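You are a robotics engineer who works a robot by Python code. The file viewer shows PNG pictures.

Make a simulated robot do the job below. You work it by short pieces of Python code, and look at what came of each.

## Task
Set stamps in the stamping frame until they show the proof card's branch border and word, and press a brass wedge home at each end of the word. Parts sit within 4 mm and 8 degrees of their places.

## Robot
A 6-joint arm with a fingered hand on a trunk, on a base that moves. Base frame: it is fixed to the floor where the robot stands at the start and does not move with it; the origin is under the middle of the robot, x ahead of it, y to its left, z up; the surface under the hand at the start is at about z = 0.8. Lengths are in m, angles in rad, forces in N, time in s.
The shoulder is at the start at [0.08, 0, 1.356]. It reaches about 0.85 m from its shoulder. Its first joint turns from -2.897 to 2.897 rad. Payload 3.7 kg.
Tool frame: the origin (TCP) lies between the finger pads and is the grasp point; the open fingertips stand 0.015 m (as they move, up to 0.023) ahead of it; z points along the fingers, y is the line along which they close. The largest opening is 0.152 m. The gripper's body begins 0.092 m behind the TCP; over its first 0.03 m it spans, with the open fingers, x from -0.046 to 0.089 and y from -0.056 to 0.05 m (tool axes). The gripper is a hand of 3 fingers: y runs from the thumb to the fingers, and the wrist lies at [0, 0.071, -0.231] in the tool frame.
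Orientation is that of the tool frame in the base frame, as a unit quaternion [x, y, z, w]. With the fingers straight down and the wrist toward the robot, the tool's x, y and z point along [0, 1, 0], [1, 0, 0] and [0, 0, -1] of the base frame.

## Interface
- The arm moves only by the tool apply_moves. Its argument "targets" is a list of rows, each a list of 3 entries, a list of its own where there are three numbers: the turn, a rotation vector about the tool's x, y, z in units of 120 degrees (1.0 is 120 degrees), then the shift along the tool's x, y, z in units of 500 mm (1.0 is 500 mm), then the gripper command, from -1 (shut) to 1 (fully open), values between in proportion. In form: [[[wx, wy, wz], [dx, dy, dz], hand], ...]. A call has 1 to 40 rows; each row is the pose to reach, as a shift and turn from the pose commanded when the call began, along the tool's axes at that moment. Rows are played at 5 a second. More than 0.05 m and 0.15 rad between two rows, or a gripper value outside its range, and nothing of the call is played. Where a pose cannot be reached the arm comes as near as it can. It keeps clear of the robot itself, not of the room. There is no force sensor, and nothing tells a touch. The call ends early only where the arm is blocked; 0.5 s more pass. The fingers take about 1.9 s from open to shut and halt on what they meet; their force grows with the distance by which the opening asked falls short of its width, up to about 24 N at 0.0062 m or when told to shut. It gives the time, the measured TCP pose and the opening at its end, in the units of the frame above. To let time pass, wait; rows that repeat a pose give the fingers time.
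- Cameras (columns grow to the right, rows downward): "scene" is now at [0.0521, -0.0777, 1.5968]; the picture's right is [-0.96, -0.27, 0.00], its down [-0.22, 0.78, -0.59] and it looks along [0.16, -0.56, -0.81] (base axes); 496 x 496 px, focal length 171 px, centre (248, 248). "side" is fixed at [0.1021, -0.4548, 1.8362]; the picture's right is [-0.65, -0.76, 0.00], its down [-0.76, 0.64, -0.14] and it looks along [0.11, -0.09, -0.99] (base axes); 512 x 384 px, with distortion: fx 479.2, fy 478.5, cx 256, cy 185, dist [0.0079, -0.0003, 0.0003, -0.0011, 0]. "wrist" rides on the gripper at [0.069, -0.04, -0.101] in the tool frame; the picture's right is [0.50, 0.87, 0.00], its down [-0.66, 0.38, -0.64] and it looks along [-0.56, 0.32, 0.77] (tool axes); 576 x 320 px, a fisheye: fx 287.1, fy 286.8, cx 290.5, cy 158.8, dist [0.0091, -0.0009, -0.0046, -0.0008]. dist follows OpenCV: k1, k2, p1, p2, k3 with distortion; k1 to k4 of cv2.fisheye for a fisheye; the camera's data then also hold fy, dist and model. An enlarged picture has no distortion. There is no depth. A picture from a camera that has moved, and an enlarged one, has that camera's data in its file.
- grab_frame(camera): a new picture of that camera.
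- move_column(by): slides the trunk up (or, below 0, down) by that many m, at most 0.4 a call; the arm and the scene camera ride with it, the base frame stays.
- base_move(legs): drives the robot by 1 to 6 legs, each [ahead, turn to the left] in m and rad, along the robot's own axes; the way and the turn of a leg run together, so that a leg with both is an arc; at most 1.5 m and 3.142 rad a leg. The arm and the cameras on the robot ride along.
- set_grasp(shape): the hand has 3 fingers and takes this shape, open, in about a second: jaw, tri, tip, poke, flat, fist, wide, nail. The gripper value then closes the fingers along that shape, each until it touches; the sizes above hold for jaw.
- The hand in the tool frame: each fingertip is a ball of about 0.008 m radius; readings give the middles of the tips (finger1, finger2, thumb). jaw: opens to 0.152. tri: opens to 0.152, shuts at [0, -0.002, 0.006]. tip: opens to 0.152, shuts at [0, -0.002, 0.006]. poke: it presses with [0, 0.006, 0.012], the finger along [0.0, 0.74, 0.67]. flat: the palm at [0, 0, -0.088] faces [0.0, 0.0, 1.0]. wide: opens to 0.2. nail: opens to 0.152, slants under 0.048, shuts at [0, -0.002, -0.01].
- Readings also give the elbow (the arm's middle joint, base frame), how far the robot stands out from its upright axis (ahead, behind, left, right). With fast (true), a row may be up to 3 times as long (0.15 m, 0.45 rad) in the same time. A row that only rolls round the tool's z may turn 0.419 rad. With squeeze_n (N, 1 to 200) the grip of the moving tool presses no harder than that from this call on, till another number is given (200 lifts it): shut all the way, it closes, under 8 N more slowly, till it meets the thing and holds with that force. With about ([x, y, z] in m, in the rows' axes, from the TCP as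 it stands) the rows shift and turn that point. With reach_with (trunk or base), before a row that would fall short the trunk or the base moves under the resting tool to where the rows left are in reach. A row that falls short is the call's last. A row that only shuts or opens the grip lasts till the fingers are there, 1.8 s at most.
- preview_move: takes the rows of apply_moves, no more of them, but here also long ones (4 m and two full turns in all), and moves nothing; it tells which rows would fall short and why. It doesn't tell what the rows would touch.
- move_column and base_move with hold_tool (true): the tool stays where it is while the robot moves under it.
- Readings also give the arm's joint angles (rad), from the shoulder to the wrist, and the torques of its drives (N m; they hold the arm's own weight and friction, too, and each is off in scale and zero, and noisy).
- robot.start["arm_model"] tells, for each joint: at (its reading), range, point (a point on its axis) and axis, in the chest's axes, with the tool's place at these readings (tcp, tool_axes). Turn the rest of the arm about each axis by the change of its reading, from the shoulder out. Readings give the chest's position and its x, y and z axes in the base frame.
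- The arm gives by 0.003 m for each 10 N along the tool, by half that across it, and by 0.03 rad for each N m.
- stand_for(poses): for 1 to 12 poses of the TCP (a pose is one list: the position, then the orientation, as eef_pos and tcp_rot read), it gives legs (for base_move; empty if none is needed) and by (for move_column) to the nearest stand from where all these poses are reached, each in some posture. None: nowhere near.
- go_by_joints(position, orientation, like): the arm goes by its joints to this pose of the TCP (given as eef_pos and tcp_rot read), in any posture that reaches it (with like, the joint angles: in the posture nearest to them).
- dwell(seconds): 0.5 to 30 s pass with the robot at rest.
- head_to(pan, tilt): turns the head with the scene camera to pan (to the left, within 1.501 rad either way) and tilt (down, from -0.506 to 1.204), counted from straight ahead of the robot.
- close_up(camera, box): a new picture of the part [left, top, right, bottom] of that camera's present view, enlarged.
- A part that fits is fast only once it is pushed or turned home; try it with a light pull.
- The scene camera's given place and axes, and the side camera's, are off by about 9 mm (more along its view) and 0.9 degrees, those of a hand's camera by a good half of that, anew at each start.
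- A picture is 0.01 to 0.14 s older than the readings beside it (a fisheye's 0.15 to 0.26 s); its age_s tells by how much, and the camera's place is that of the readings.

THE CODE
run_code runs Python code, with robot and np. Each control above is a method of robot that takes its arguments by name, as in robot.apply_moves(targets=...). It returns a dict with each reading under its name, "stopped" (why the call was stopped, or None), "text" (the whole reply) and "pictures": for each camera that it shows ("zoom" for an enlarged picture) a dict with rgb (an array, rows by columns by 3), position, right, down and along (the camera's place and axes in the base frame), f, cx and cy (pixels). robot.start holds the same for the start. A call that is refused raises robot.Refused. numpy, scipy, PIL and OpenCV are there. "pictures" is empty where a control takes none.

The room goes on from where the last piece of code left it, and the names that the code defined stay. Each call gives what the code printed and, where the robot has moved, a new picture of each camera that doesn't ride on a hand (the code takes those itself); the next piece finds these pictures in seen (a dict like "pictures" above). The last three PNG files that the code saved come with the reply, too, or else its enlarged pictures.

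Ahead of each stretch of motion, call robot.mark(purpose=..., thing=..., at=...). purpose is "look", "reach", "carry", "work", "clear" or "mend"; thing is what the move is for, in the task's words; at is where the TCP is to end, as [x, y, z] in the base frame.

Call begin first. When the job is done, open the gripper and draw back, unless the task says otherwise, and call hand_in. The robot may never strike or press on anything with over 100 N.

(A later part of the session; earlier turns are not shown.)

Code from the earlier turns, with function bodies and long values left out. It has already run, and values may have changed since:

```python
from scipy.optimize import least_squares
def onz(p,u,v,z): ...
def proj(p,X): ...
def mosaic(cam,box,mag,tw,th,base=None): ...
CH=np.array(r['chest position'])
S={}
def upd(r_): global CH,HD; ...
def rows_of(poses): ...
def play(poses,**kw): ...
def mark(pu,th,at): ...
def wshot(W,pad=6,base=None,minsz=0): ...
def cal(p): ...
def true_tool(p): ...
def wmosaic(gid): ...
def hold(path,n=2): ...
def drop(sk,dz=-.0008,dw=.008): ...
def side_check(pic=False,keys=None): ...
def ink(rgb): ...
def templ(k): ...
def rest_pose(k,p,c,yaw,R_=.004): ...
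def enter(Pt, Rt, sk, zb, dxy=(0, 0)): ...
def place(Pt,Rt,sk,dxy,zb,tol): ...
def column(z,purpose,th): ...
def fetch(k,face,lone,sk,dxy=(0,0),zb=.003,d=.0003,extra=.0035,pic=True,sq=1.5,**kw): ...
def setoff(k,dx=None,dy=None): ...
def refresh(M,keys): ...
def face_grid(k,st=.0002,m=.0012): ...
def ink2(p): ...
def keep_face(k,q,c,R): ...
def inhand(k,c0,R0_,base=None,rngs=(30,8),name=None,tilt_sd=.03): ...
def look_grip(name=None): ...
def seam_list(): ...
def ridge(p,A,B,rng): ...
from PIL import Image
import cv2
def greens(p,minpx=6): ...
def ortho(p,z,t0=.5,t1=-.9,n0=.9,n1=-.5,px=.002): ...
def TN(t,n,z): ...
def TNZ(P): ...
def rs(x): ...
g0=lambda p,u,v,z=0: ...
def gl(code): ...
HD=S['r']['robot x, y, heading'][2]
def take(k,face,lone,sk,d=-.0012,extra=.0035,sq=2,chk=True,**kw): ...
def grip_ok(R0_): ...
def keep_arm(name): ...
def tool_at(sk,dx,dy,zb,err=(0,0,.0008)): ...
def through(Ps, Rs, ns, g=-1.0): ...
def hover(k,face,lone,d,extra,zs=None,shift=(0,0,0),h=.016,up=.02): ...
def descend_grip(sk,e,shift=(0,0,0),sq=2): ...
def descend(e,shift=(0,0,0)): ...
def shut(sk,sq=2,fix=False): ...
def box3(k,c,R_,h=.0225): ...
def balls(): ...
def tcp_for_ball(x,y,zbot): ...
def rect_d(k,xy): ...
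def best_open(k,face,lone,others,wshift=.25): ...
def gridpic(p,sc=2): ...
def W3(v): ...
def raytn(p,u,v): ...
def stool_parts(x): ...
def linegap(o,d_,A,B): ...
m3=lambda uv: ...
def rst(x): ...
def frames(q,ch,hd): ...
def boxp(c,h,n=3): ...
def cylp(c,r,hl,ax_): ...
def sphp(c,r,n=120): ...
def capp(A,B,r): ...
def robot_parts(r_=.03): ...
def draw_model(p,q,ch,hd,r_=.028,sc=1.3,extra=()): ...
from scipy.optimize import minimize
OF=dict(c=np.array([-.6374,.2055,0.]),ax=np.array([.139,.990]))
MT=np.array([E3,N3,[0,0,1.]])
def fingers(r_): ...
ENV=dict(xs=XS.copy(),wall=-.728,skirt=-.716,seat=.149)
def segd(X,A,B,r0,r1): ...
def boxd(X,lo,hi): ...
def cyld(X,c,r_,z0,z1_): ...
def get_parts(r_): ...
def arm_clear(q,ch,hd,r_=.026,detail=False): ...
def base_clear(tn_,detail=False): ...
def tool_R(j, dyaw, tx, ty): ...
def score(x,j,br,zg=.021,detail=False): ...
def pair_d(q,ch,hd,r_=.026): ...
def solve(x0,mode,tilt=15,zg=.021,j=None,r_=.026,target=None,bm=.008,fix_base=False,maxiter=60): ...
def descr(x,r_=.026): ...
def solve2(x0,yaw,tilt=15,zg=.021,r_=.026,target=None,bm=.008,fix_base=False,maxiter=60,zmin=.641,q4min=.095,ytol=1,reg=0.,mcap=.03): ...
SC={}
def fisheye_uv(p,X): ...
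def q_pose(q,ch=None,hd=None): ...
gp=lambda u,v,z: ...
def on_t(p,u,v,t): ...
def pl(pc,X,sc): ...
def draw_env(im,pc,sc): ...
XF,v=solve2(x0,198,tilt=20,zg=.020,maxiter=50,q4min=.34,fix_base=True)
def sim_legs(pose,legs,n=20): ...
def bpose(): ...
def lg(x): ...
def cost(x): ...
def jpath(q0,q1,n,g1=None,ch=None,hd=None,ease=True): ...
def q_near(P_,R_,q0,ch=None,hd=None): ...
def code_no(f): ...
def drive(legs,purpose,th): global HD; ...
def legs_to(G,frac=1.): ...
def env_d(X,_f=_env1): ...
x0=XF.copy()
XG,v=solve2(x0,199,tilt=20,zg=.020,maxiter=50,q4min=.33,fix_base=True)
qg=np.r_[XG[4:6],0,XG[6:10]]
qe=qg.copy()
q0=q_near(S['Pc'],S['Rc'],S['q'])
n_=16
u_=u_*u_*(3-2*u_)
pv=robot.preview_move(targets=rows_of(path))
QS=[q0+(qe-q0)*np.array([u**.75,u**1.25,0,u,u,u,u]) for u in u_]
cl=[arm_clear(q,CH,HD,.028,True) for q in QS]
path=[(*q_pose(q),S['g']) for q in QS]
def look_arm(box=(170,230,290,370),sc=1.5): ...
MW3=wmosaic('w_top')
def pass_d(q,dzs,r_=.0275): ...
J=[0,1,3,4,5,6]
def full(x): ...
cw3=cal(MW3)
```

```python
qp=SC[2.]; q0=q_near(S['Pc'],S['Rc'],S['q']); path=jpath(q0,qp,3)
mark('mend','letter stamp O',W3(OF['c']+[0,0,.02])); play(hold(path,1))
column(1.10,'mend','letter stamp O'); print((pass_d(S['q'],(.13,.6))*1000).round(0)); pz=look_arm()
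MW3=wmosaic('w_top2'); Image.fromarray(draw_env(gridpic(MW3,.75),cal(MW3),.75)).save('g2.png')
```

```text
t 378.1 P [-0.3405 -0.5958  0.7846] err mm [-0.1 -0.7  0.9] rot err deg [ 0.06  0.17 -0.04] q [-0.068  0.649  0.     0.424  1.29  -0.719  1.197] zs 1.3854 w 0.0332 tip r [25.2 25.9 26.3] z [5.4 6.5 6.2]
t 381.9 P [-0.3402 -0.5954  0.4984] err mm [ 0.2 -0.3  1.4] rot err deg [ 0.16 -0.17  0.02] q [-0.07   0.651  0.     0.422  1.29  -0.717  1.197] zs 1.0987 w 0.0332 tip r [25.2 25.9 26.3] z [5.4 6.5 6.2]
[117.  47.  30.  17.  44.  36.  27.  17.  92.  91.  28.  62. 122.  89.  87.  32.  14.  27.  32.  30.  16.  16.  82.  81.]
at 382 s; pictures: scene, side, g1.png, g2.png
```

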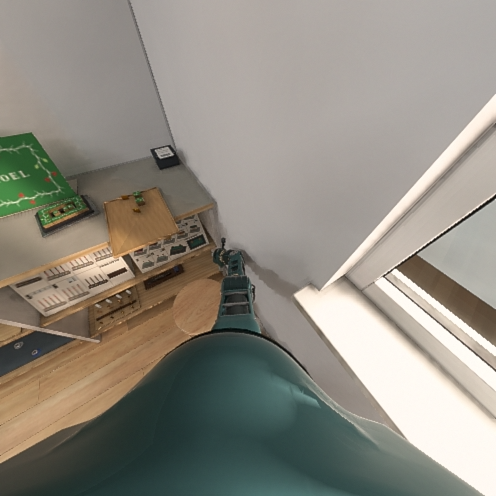

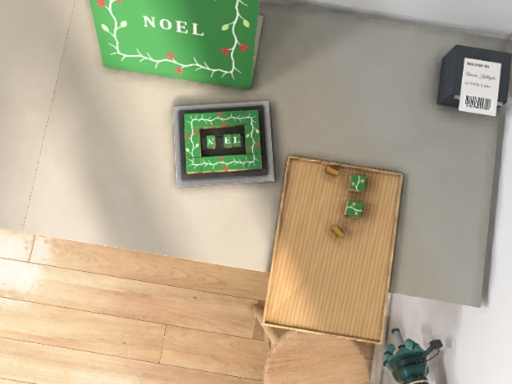

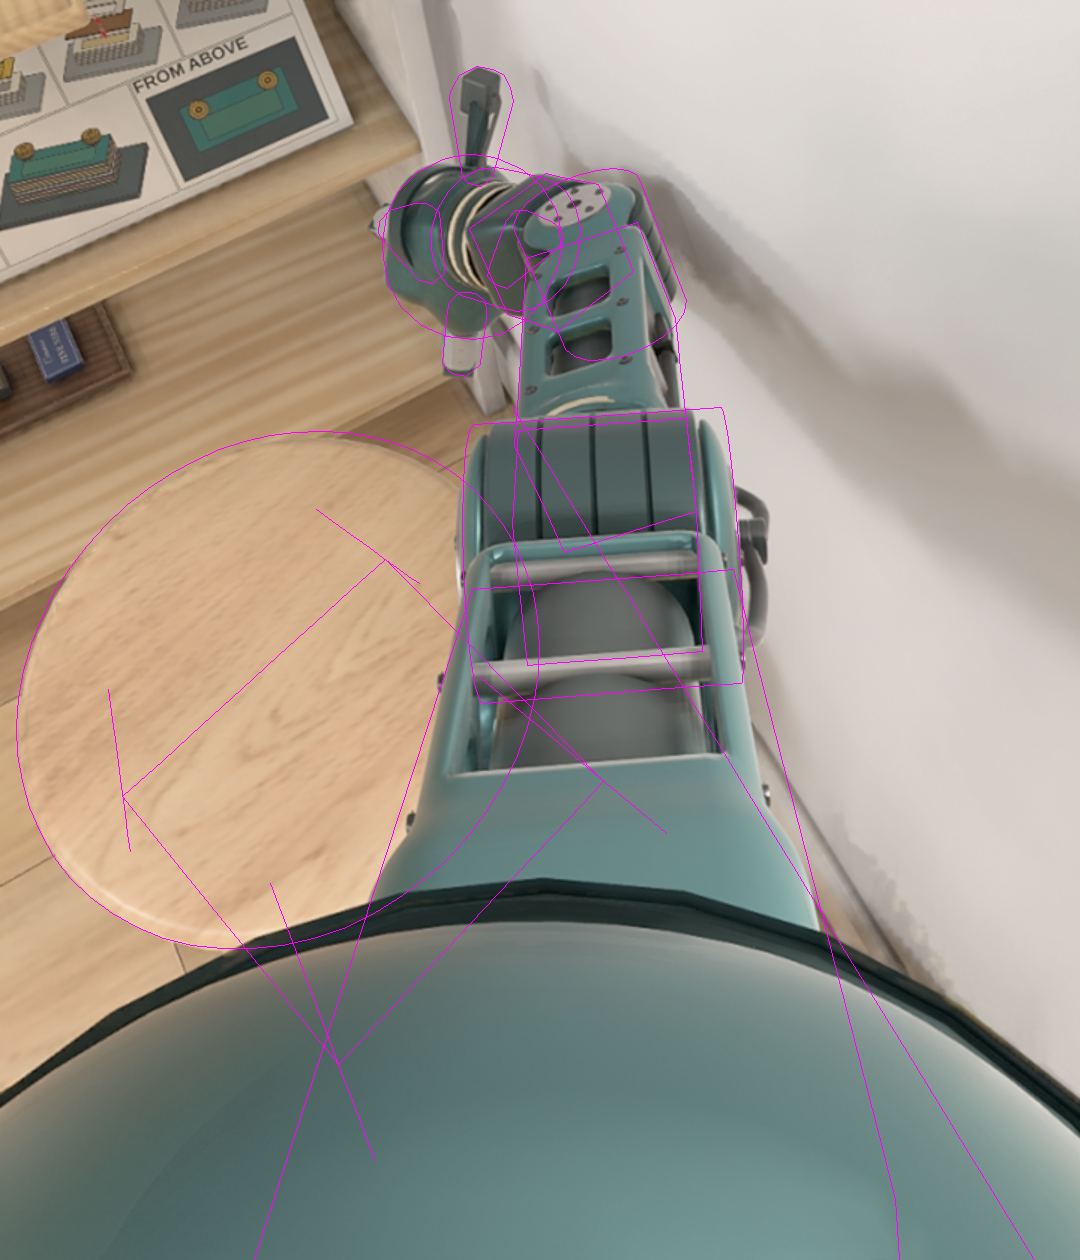

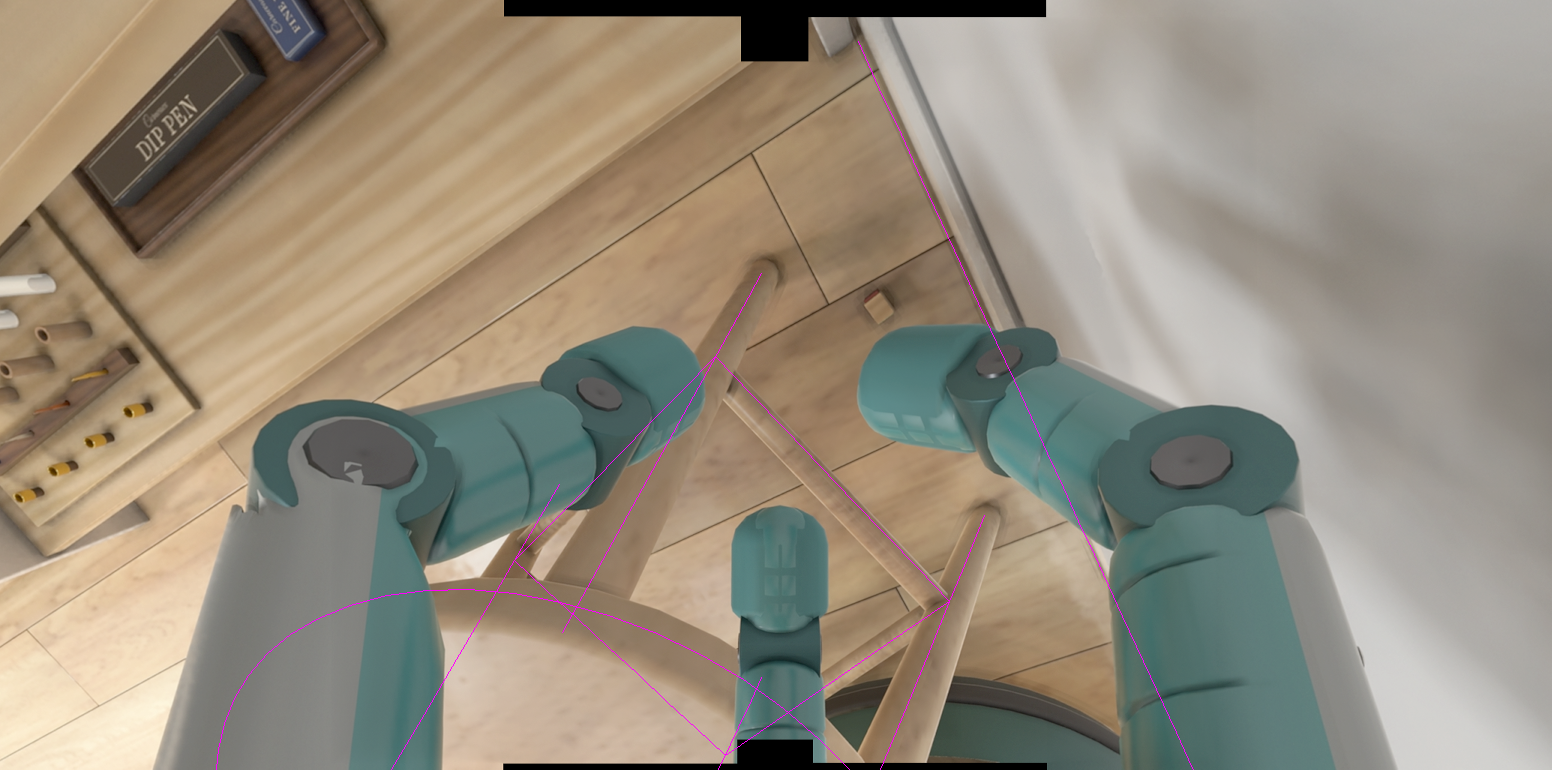

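```python
def col_safe(z):
    q0=S['q'].copy(); t0_=np.array(S['r']['joint torques']); column(z,'mend','letter stamp O')
    dq=S['q']-q0; dt=np.array(S['r']['joint torques'])-t0_; print('  dq',dq.round(3),'dtq',dt.round(2),'stopped',S['r']['stopped'])
    return S['r']['stopped'] is None and np.abs(dq).max()<.008 and np.abs(dt).max()<1.5
for z in (.98,.88,.80,.73):
    if not col_safe(z): print('check'); break
print(arm_clear(S['q'],CH,HD,.0275,True)); pz=look_arm()
MW3=wmosaic('w_low'); Image.fromarray(draw_env(gridpic(MW3,.75),cal(MW3),.75)).save('g2.png')
```

```text
t 383.8 P [-0.3404 -0.5949  0.3795] err mm [0.  0.2 1.8] rot err deg [ 0.16 -0.17  0.02] q [-0.07   0.651  0.     0.424  1.29  -0.717  1.199] zs 0.9794 w 0.0332 tip r [25.2 25.9 26.3] z [5.4 6.5 6.2]
  dq [0.    0.    0.    0.002 0.    0.    0.002] dtq [ 0.08  0.06  0.22  0.02 -0.08  0.04  0.07] stopped None
t 385.5 P [-0.3407 -0.5967  0.2811] err mm [-0.3 -1.6  0.3] rot err deg [ 0.16 -0.17  0.02] q [-0.07   0.667  0.     0.384  1.316 -0.712  1.164] zs 0.8825 w 0.0332 tip r [25.2 25.9 26.3] z [5.4 6.5 6.2]
  dq [ 0.     0.016  0.    -0.04   0.026  0.005 -0.035] dtq [-0.1  -0.62  0.27 -0.08  0.   -0.12  0.01] stopped None
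check
{'seat': (np.float64(19.5), 'palm'), 'leg': (np.float64(64.6), 'palm'), 'rung': (np.float64(100.2), 'f1'), 'wall': (np.float64(15.6), 'wrist'), 'bench': (np.float64(111.4), 'cam'), 'base': (np.float64(238.0), 'fore'), 'floor': (np.float64(271.1), 'f1')}
at 385 s; pictures: scene, side, g1.png, g2.png
```

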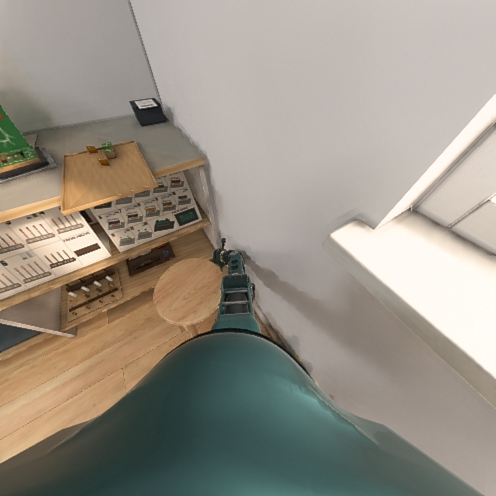

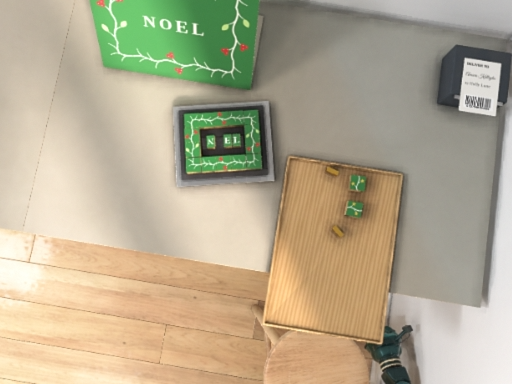

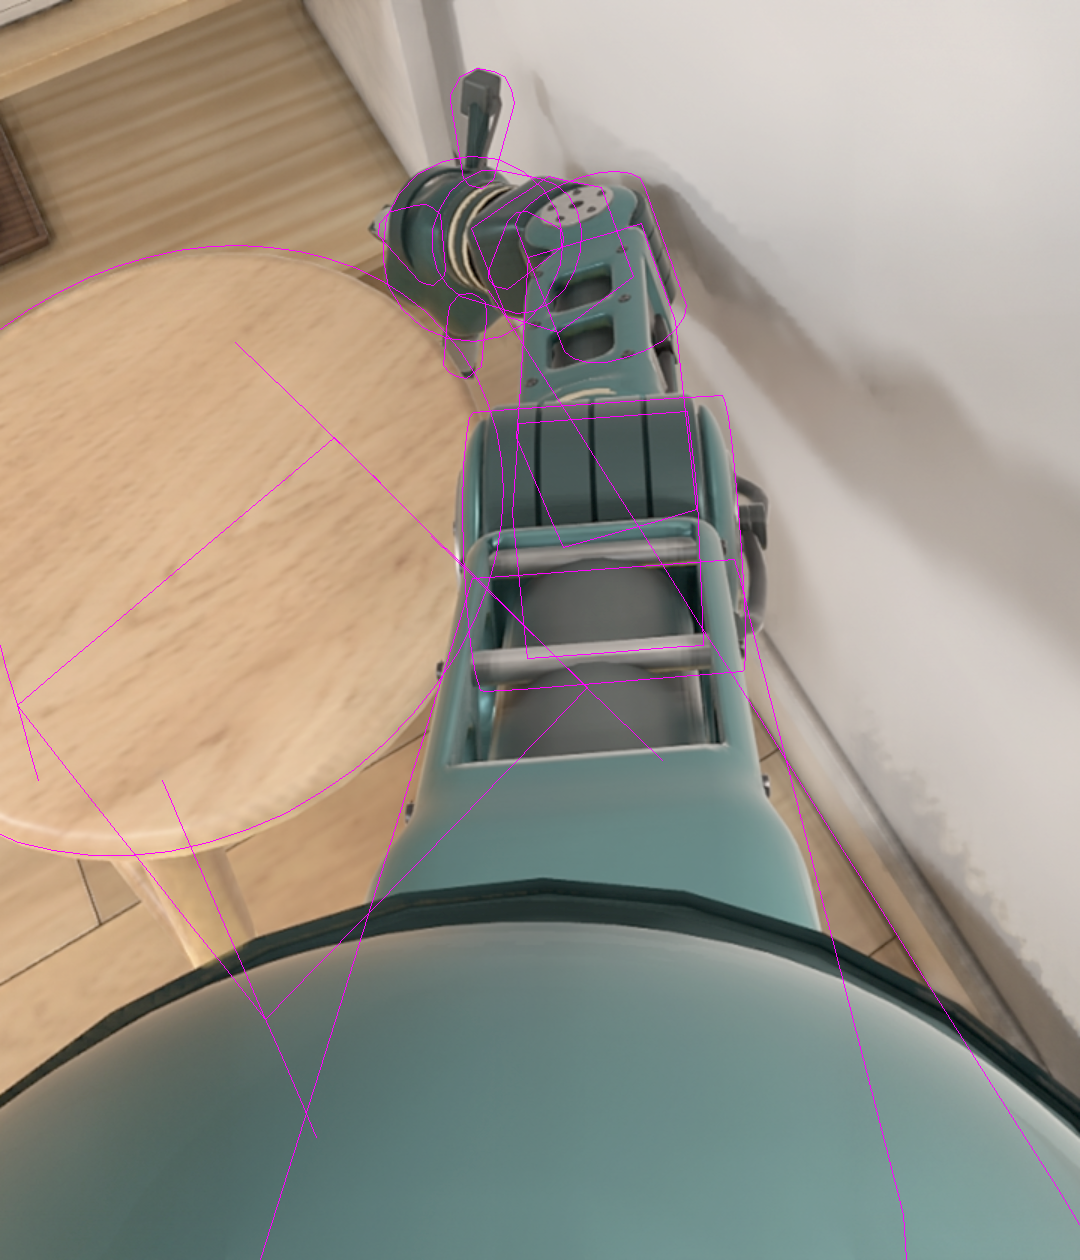

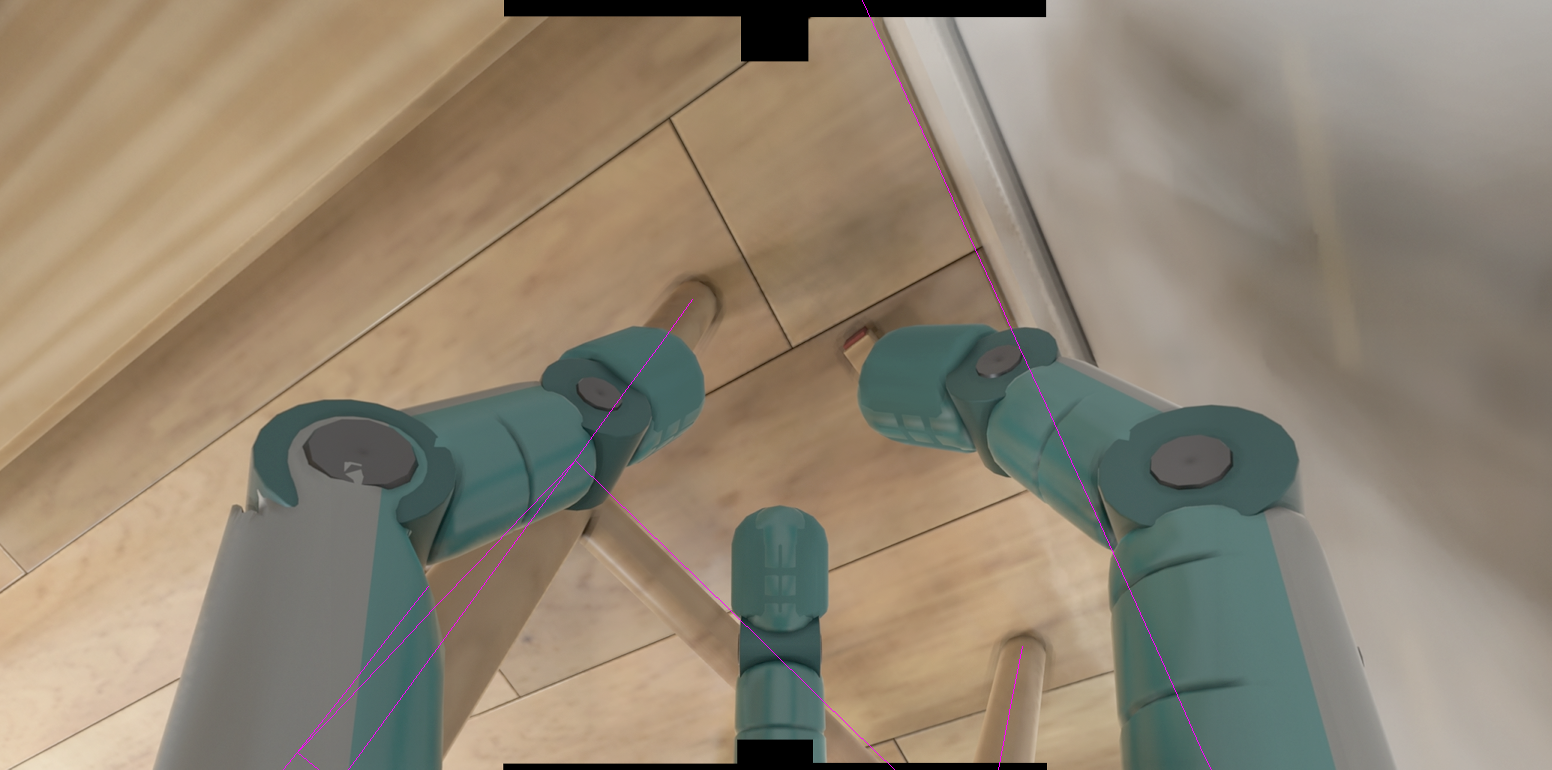

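```python
def col_safe(z):
    t0_=np.array(S['r']['joint torques']); column(z,'mend','letter stamp O')
    dt=np.array(S['r']['joint torques'])-t0_; print('  dtq',dt.round(2),'stopped',S['r']['stopped'])
    return S['r']['stopped'] is None and np.abs(S['P']-S['Pc']).max()<.004 and np.abs(dt).max()<1.5
for z in (.79,.70):
    if not col_safe(z): print('check'); break
print(arm_clear(S['q'],CH,HD,.0275,True)); pz=look_arm()
MW3=wmosaic('w_low2'); Image.fromarray(draw_env(gridpic(MW3,.75),cal(MW3),.75)).save('g2.png')
```

```text
t 387.1 P [-0.3387 -0.5955  0.1892] err mm [ 1.7 -0.4  3.2] rot err deg [ 0.16 -0.17  0.02] q [-0.07   0.651  0.     0.422  1.292 -0.717  1.196] zs 0.7877 w 0.0332 tip r [25.2 25.9 26.3] z [5.4 6.5 6.2]
  dtq [-0.26  0.37 -0.38  0.33  0.01  0.06 -0.01] stopped None
t 388.7 P [-0.3391 -0.5959  0.1   ] err mm [ 1.3 -0.8  1.6] rot err deg [ 0.16 -0.17  0.02] q [-0.07   0.651  0.     0.421  1.292 -0.717  1.196] zs 0.7001 w 0.0332 tip r [25.2 25.9 26.3] z [5.4 6.5 6.2]
  dtq [ 0.04 -0.57  0.08 -0.1  -0.01  0.05  0.05] stopped None
{'seat': (np.float64(22.2), 'elbow'), 'leg': (np.float64(25.2), 'fore'), 'rung': (np.float64(34.1), 'palm'), 'wall': (np.float64(16.0), 'wrist'), 'bench': (np.float64(110.9), 'cam'), 'base': (np.float64(77.3), 'elbow2'), 'floor': (np.float64(89.3), 'f1')}
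at 389 s; pictures: scene, side, g1.png, g2.png
```

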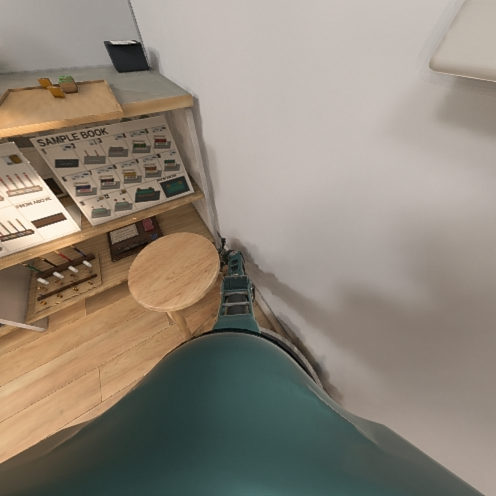

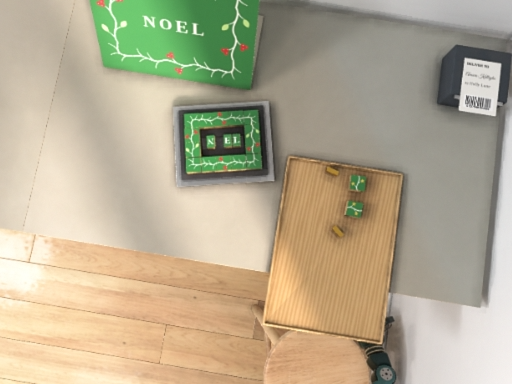

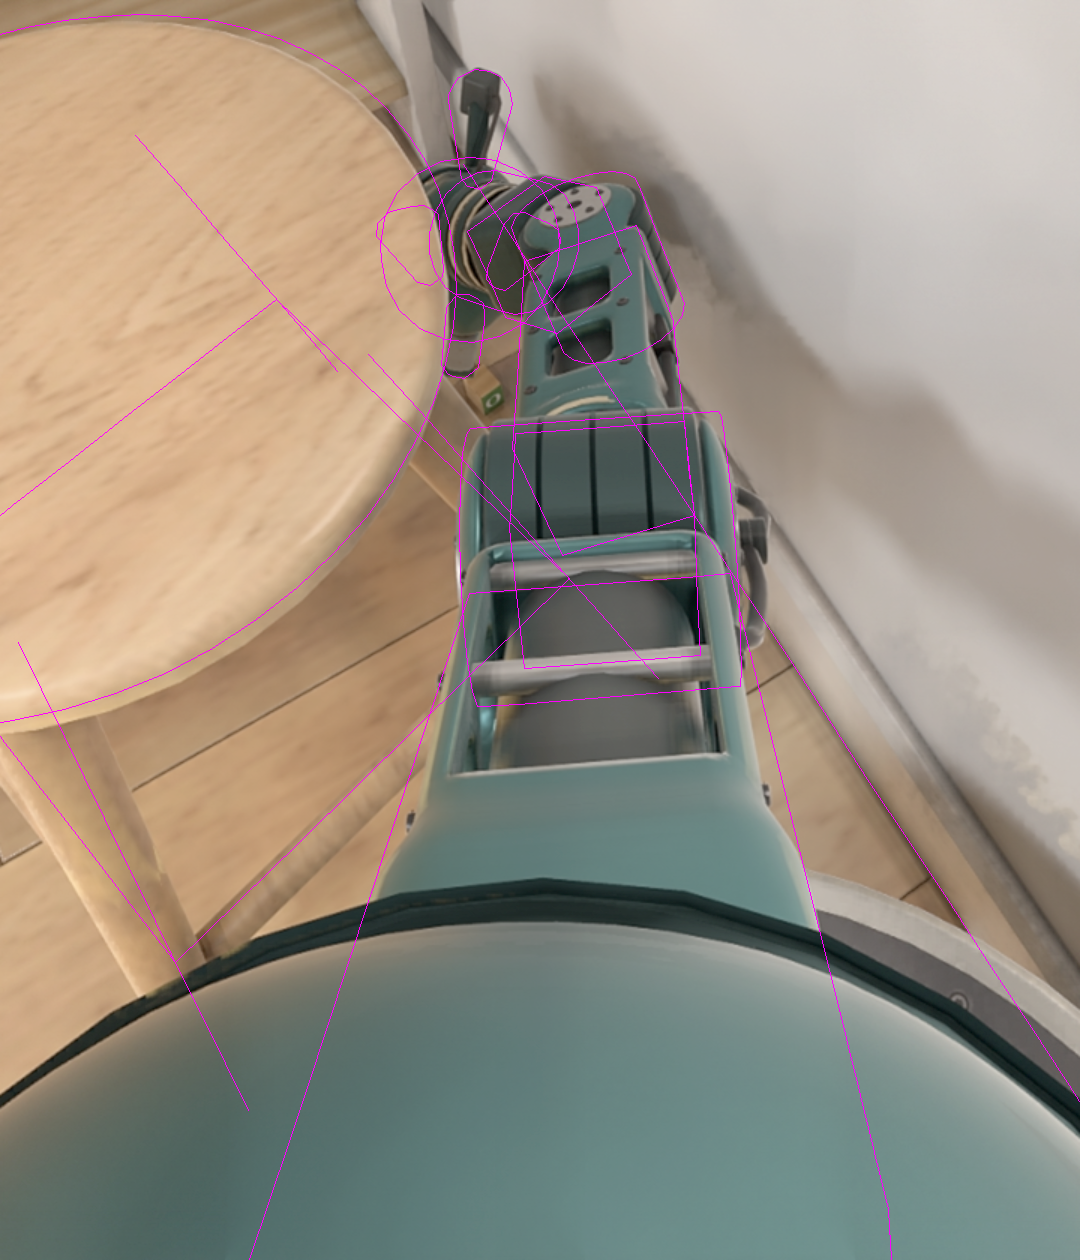

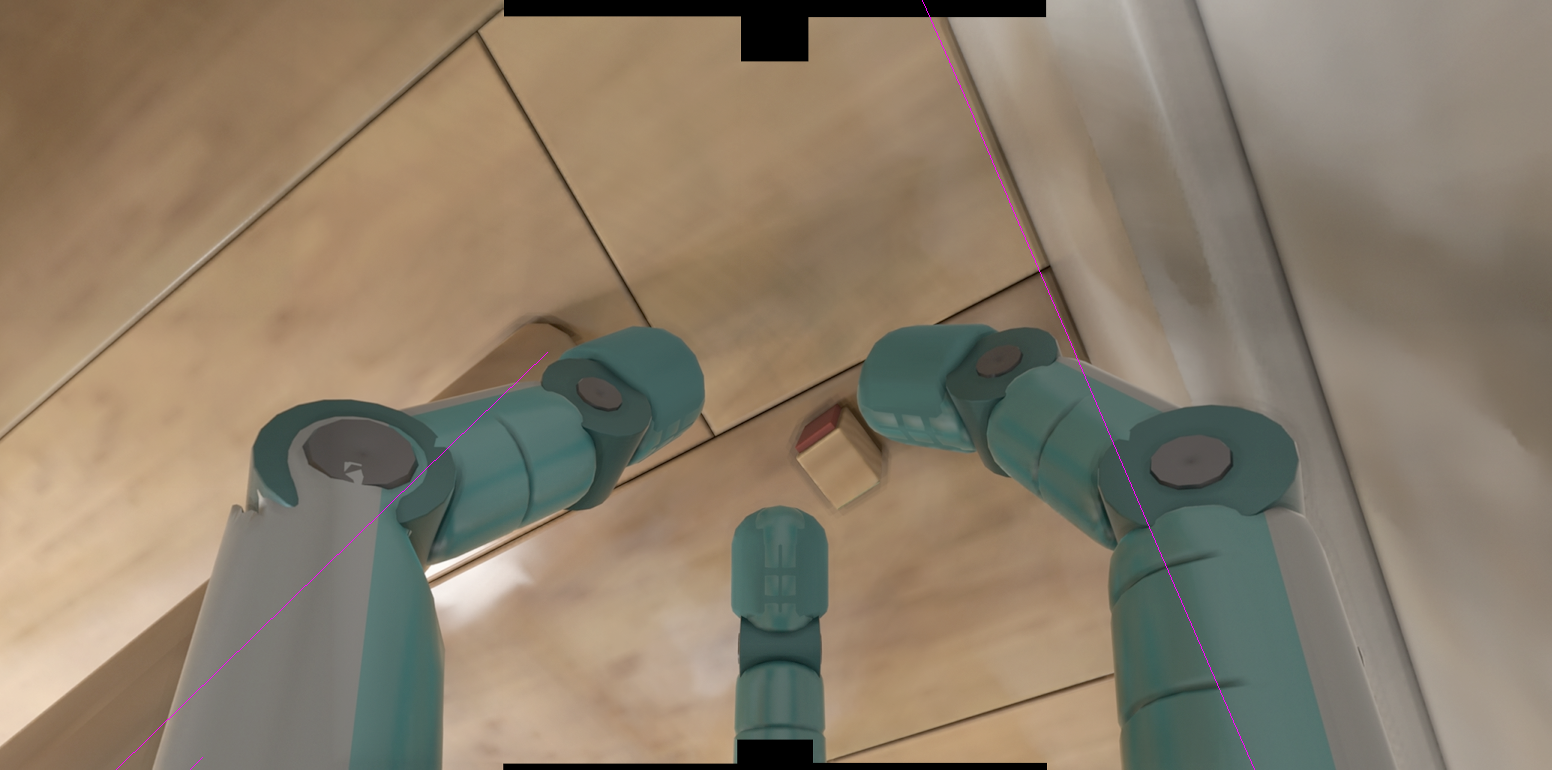

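```python
cw3=cal(MW3)
zO=wshot(W3(np.array([OF['c']+[x,y,z] for x in(-.02,.02) for y in(-.02,.02) for z in (0,.026)])),6); print(zO['rgb'].shape,zO['f'])
Image.fromarray(gridpic(zO,1.6)).save('g1.png')
z2=robot.close_up(camera='scene',box=[218,268,230,280])['pictures']['zoom']; Image.fromarray(gridpic(z2,1.2)).save('g2.png')
print('skirt',[TNZ(onz(cw3,u/.75,v/.75,0)).round(4) for u,v in ((945,20),(1049,266))],'plank',TNZ(onz(cw3,714/.75,436/.75,0)).round(4))
```

```text
(576, 576, 3) 1800.7
skirt [array([-0.716 ,  0.2961,  0.    ]), array([-0.7158,  0.2242,  0.    ])] plank [-0.5975  0.2252  0.    ]
at 389 s; pictures: g1.png, g2.png
```

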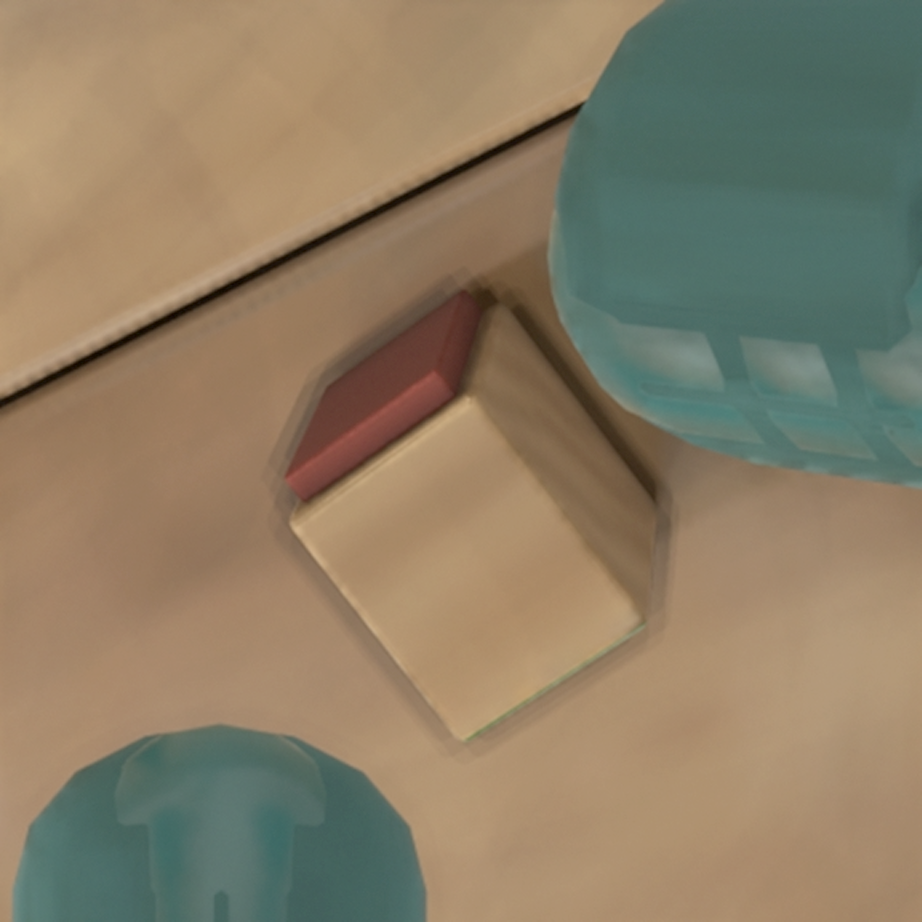

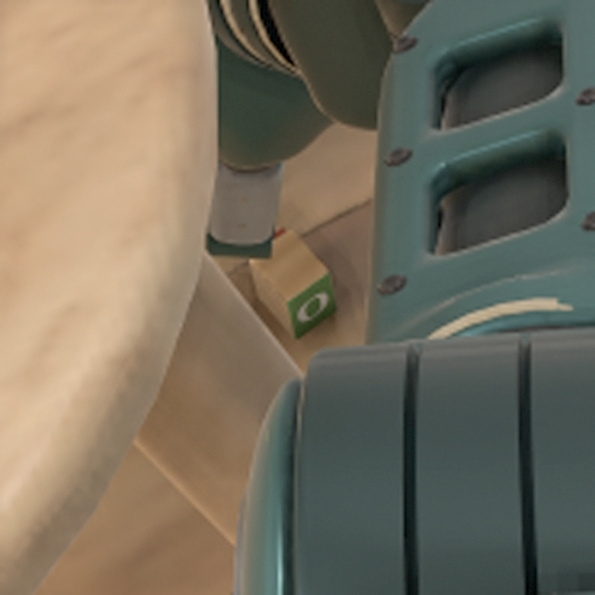

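```python
def Obox(x):
    t_,n_,an,z0,Lw=x; u=np.array([np.sin(an),np.cos(an),0]); v=np.array([u[1],-u[0],0]); c=np.array([t_,n_,z0]); hz=np.array([0,0,.0258])
    return np.array([c+su*u*Lw/2+sv*v*.00825+sz*hz for su,sv,sz in ((1,1,1),(1,-1,1),(-1,-1,1),(-1,1,1),(1,-1,0),(-1,-1,0))])
def uvof(pc,X): uv=np.array(proj(pc,X)); return (uv.T if uv.shape[0]==2 and uv.shape[1]!=2 else uv)[:,:2]
obs=np.array([(289,521),(470,395),(647,627),(464,743),(503,301),(657,497)])/1.6; czO=cal(zO)
o=least_squares(lambda x:np.r_[(uvof(czO,W3(Obox(x)))-obs).ravel(),x[3]*1500],[-.638,.204,.14,0,.019]); print(o.x.round(4),np.degrees(o.x[2]),o.fun.round(1))
Pt_,Rt_=true_tool(zO); print('camera-based tool',TNZ(Pt_).round(4),'cmd',TNZ(S['Pc']).round(4),'read',TNZ(S['P']).round(4))
OW=o.x.copy()
print(S['r']['trunk travel left (down, up)'])
```

```text
[-0.6362  0.2016  0.1638  0.0004  0.0208] 9.383596729536151 [-0.1  1.5  1.4 -0.9  0.4 -4.  -0.8 -0.7 -1.5 -0.6  0.3  5.2  0.6]
camera-based tool [-0.6458  0.2286  0.1014] cmd [-0.6465  0.2283  0.0984] read [-0.646   0.2298  0.1   ]
[-0.061, 0.779]
at 389 s; pictures: none, as the robot has not moved
```

```python
o=least_squares(lambda x:(uvof(czO,W3(Obox(x)))-obs).ravel(),[-.638,.204,.14,0,.019]); print(o.x.round(4),np.degrees(o.x[2]),o.fun.round(1))
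def Obox2(x):
    t_,n_,an,hh,Lw,ww=x; u=np.array([np.sin(an),np.cos(an),0]); v=np.array([u[1],-u[0],0]); c=np.array([t_,n_,0]); hz=np.array([0,0,hh])
    return np.array([c+su*u*Lw/2+sv*v*ww/2+sz*hz for su,sv,sz in ((1,1,1),(1,-1,1),(-1,-1,1),(-1,1,1),(1,-1,0),(-1,-1,0))])
o2=least_squares(lambda x:(uvof(czO,W3(Obox2(x)))-obs).ravel(),[-.638,.204,.14,.025,.019,.0165]); print(o2.x.round(4),np.degrees(o2.x[2]),o2.fun.round(1))
im=gridpic(zO,1.6); U=(uvof(czO,W3(Obox2(o2.x)))*1.6).astype(np.int32)
cv2.polylines(im,[U[:4]],True,(255,0,255)); cv2.polylines(im,[U[[1,4,5,2]]],True,(255,0,255)); Image.fromarray(im).save('g1.png')
```

```text
[-0.6365  0.2019  0.1636  0.0013  0.0207] 9.376226078593781 [-0.5  1.8  1.6 -1.   0.6 -4.  -1.1 -0.4 -1.2 -0.9  0.5  4.9]
[-0.6366  0.2019  0.1592  0.0277  0.0207  0.0161] 9.123117772992853 [ 0.9  1.3  0.7  0.9 -0.7 -1.4 -0.1 -0.1 -0.8 -3.2 -0.2  2.3]
at 389 s; pictures: g1.png
```

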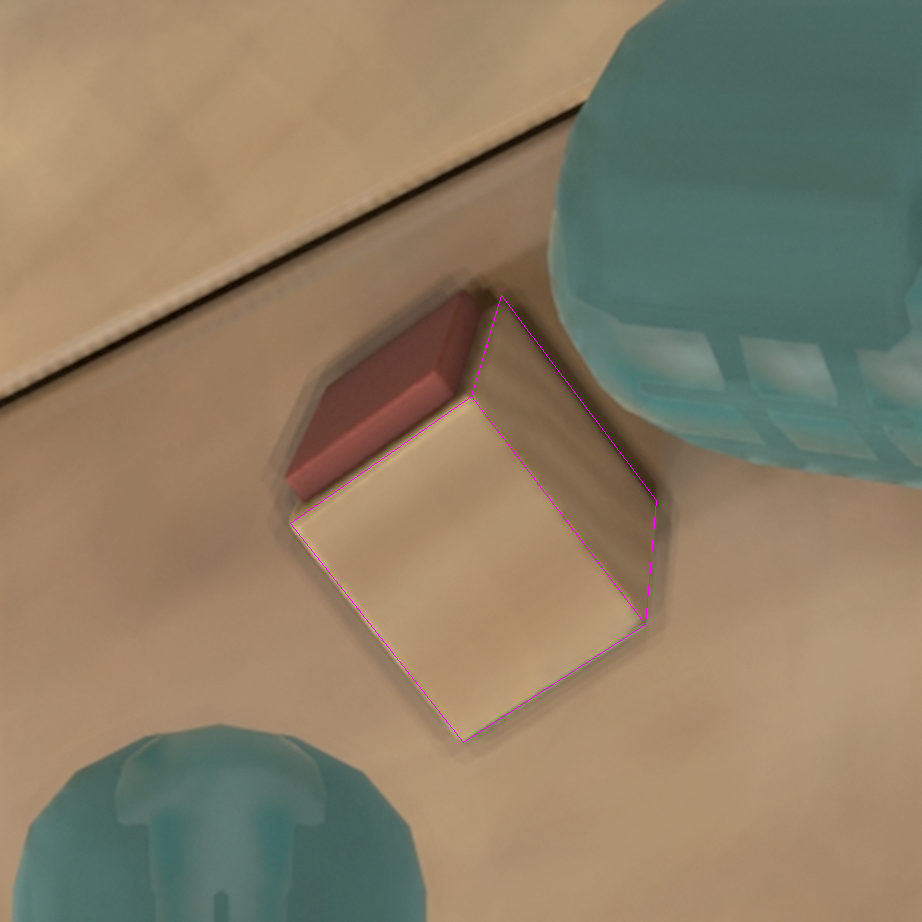

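```python
ENV['skirt']=-.716; ENV['wall']=-.7275
an=np.radians(9.3); OF['ax']=np.array([np.sin(an),np.cos(an)]); axw=W3([*OF['ax'],0]); aO=np.arctan2(axw[1],axw[0]); OF['c']=np.array([-.6362,.2040,0])
for yaw in (180,185,190,195):
    x0=np.r_[TNZ(CH)[:2],HD,.641,qg[J],0]
    tgt=OF['c']+[.000,-.0012,.0215]
    xx,v=solve2(x0,yaw,tilt=19,target=tgt,maxiter=40,q4min=.34,fix_base=True,r_=.028,ytol=.3); SC[('f',yaw)]=xx
    F_=frames(full(xx[4:]),np.r_[CH[:2],xx[3]],HD); P_,R_=F_['tool']; zt=[round((P_+R_@[.022*np.cos(t),.022*np.sin(t),.004])[2]*1000,1) for t in np.radians([30,150,270])]
    print(yaw,'%.4f'%v,descr(xx,.028),zt)
```

```text
180 0.0000 m -0.2 base [-0.427 -0.377] hd -1.41 zs 0.653 q [-0.1   0.65  0.    0.34  1.28 -0.5   1.5 ] tilt 13 wrist [-0.656  0.082  0.229]
     {'seat': (15.1, 'elbow'), 'leg': (-0.2, 'fore'), 'rung': (20.2, 'palm'), 'wall': (-0.2, 'cam'), 'base': (35.1, 'elbow2'), 'floor': (16.7, 'f1')} [np.float64(15.1), np.float64(15.0), np.float64(22.7)]
185 0.0000 m 4.5 base [-0.427 -0.377] hd -1.41 zs 0.650 q [-0.08  0.62  0.    0.4   1.3  -0.59  1.41] tilt 16 wrist [-0.663  0.075  0.224]
     {'seat': (24.5, 'elbow'), 'leg': (4.5, 'fore'), 'rung': (19.9, 'palm'), 'wall': (4.5, 'cam'), 'base': (23.7, 'elbow2'), 'floor': (15.5, 'f1')} [np.float64(15.2), np.float64(14.2), np.float64(23.6)]
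190 0.0000 m 9.8 base [-0.427 -0.377] hd -1.41 zs 0.646 q [-0.07  0.66  0.    0.34  1.28 -0.65  1.35] tilt 15 wrist [-0.67   0.08   0.226]
     {'seat': (22.3, 'elbow'), 'leg': (9.8, 'fore'), 'rung': (21.1, 'palm'), 'wall': (9.8, 'cam'), 'base': (34.3, 'elbow2'), 'floor': (15.2, 'f1')} [np.float64(15.6), np.float64(14.0), np.float64(23.3)]
195 0.0000 m 14.6 base [-0.427 -0.377] hd -1.41 zs 0.642 q [-0.05  0.66  0.    0.34  1.3  -0.72  1.26] tilt 17 wrist [-0.677  0.077  0.223]
     {'seat': (26.4, 'elbow'), 'leg': (14.6, 'fore'), 'rung': (20.9, 'palm'), 'wall': (14.6, 'f0'), 'base': (33.0, 'elbow2'), 'floor': (14.2, 'f1')} [np.float64(15.9), np.float64(13.3), np.float64(23.8)]
at 389 s; pictures: none, as the robot has not moved
```

```python
tgt=OF['c']+[.0003,-.0012,.0200]
XG,v=solve2(SC[('f',190)],187.5,tilt=18,target=tgt,maxiter=40,q4min=.36,fix_base=True,r_=.028,ytol=.3); print(v,descr(XG,.028)); qg=full(XG[4:])
q0=q_near(S['Pc'],S['Rc'],S['q']); path=jpath(q0,qg,5)
print([round(arm_clear(q0+(qg-q0)*u,CH,HD,.028)*1000,1) for u in np.linspace(0,1,6)],[round(arm_clear(qg,np.r_[CH[:2],z],HD,.028)*1000,1) for z in np.linspace(CH[2],XG[3],6)])
print(robot.preview_move(targets=rows_of(path))['text'][:80])
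mark('mend','letter stamp O',W3(tgt)); t0_=np.array(S['r']['joint torques']); play(hold(path,1)); print(np.array(S['r']['joint torques'])-t0_)
if np.abs(S['P']-S['Pc']).max()<.004: print(col_safe(XG[3]+.018))
print(arm_clear(S['q'],CH,HD,.028,True))
def shotO(name='g1.png'):
    z_=wshot(W3(np.array([OF['c']+[x,y,z] for x in(-.025,.025) for y in(-.025,.025) for z in (0,.026)])),6); im=gridpic(z_,1.6)
    U=(uvof(cal(z_),W3(Obox(OW)))*1.6).astype(np.int32); cv2.polylines(im,[U[:4]],True,(255,0,255)); cv2.polylines(im,[U[[1,4,5,2]]],True,(255,0,255)); Image.fromarray(im).save(name)
    print('camera-based tool',TNZ(true_tool(z_)[0]).round(4),'cmd',TNZ(S['Pc']).round(4)); return z_
OW=o.x.copy(); zO=shotO()
```

```text
4.019549693521675e-06 m 7.0 base [-0.427 -0.377] hd -1.41 zs 0.646 q [-0.08  0.65  0.    0.36  1.29 -0.62  1.39] tilt 15 wrist [-0.667  0.079  0.225]
     {'seat': (22.4, 'elbow'), 'leg': (7.0, 'fore'), 'rung': (21.0, 'palm'), 'wall': (7.0, 'cam'), 'base': (30.2, 'elbow2'), 'floor': (14.0, 'f1')}
[np.float64(18.9), np.float64(16.3), np.float64(14.0), np.float64(11.7), np.float64(9.3), np.float64(7.0)] [np.float64(7.0), np.float64(7.0), np.float64(7.0), np.float64(7.0), np.float64(7.0), np.float64(7.0)]
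every row is in reach
fingertips at the last pose, as now bent (base frame): [[-
t 390.1 P [-0.3484 -0.5691  0.0767] err mm [ 0.7 -0.2  2.6] rot err deg [ 0.11 -0.24  0.2 ] q [-0.075  0.632  0.     0.396  1.257 -0.632  1.428] zs 0.7001 w 0.0332 tip r [25.2 25.9 26.3] z [5.4 6.5 6.2]
[ 0.73  0.06  0.19 -0.18 -0.15 -0.21 -0.02]
t 391.2 P [-0.3503 -0.5684  0.0405] err mm [-1.2  0.5  1.3] rot err deg [ 0.11 -0.24  0.2 ] q [-0.075  0.637  0.     0.379  1.272 -0.628  1.408] zs 0.6652 w 0.0332 tip r [25.2 25.9 26.3] z [5.4 6.5 6.2]
  dtq [-0.67  0.35  0.01  0.49  0.01 -0.01  0.02] stopped None
True
{'seat': (np.float64(22.3), 'elbow'), 'leg': (np.float64(12.3), 'fore'), 'rung': (np.float64(21.4), 'palm'), 'wall': (np.float64(6.6), 'cam'), 'bench': (np.float64(133.0), 'cam'), 'base': (np.float64(41.1), 'elbow2'), 'floor': (np.float64(33.8), 'f1')}
camera-based tool [-0.6362  0.2024  0.0392] cmd [-0.6359  0.2028  0.0392]
at 391 s; pictures: scene, side, g1.png
```

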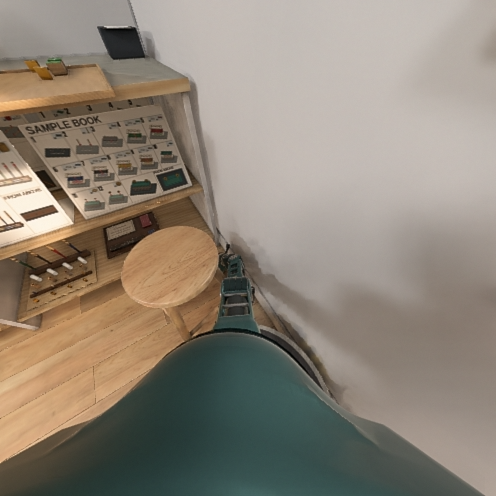

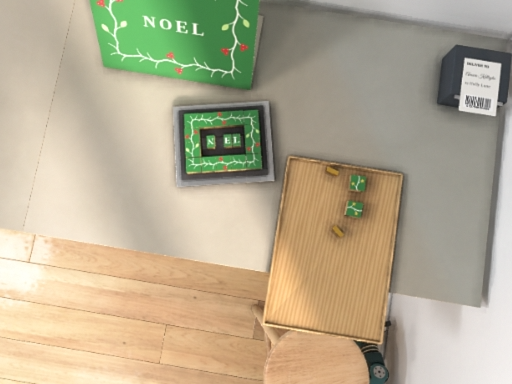

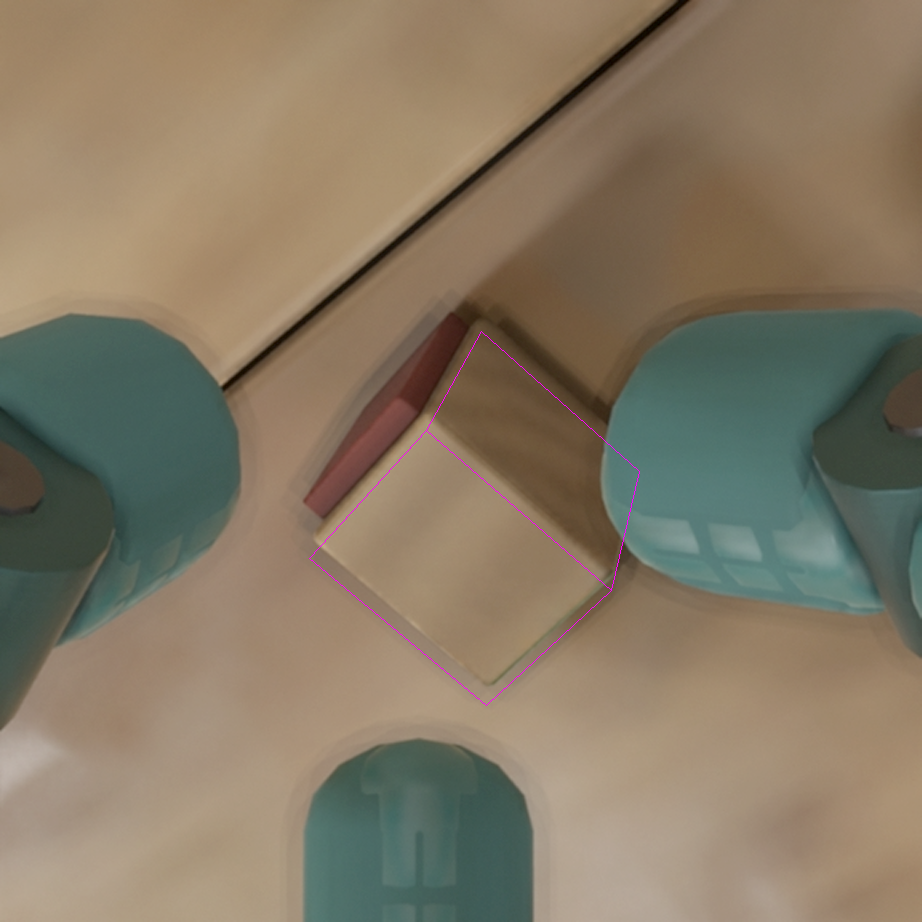

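```python
obs2=np.array([(313,541),(432,413),(613,572),(490,687),(484,318)])/1.6; cz2=cal(zO)
o=least_squares(lambda x:(uvof(cz2,W3(Obox(np.r_[x,.0207])))[:5]-obs2).ravel(),OW[:4]); print(o.x.round(4),np.degrees(o.x[2]),o.fun.round(1)); OW=np.r_[o.x,.0207]
Pt_,Rt_=true_tool(zO); zt=np.array([(Pt_+Rt_@x)[2] for x in balls()]); print('ball centres over floor',((zt-max(OW[3],0))*1000).round(1))
down=zt.min()-max(OW[3],0)-.0107-.0025; print('down',down,CH[2]-down)
print(col_safe(max(CH[2]-down,.6405))); print(arm_clear(S['q'],CH,HD,.028,True)); zO=shotO()
Pt_,Rt_=true_tool(zO); bl=np.array([TNZ(Pt_+Rt_@x) for x in balls()]); u=np.r_[np.sin(OW[2]),np.cos(OW[2]),0]; v_=np.array([u[1],-u[0],0])
print('balls along, across, height',(np.c_[(bl-[OW[0],OW[1],0])@u,(bl-[OW[0],OW[1],0])@v_,bl[:,2]-OW[3]]*1000).round(1))
```

```text
[-0.6368  0.2025  0.164  -0.0008] 9.399185587648462 [ 0.9 -0.1 -0.9  0.2  0.2  0.2 -0.4  0.1  0.3 -0.4]
ball centres over floor [32.2 31.  42.9]
down 0.01777595908853109 0.6474240409114689
t 392.1 P [-0.348  -0.5686  0.0227] err mm [1.1 0.3 1.4] rot err deg [ 0.09 -0.24  0.35] q [-0.075  0.63   0.     0.396  1.257 -0.632  1.426] zs 0.6473 w 0.0332 tip r [25.2 25.9 26.3] z [5.4 6.5 6.2]
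  dtq [ 0.38 -0.07 -0.16 -0.06 -0.01  0.15  0.04] stopped None
True
{'seat': (np.float64(24.9), 'elbow'), 'leg': (np.float64(6.9), 'fore'), 'rung': (np.float64(19.3), 'palm'), 'wall': (np.float64(8.2), 'cam'), 'bench': (np.float64(134.7), 'cam'), 'base': (np.float64(26.9), 'elbow2'), 'floor': (np.float64(16.3), 'f1')}
camera-based tool [-0.6364  0.2028  0.0221] cmd [-0.6359  0.2028  0.0213]
balls along, across, height [[ -9.1 -26.5  15.9]
 [-15.9  23.4  14.6]
 [ 29.2   4.4  26.5]]
at 392 s; pictures: scene, side, g1.png
```

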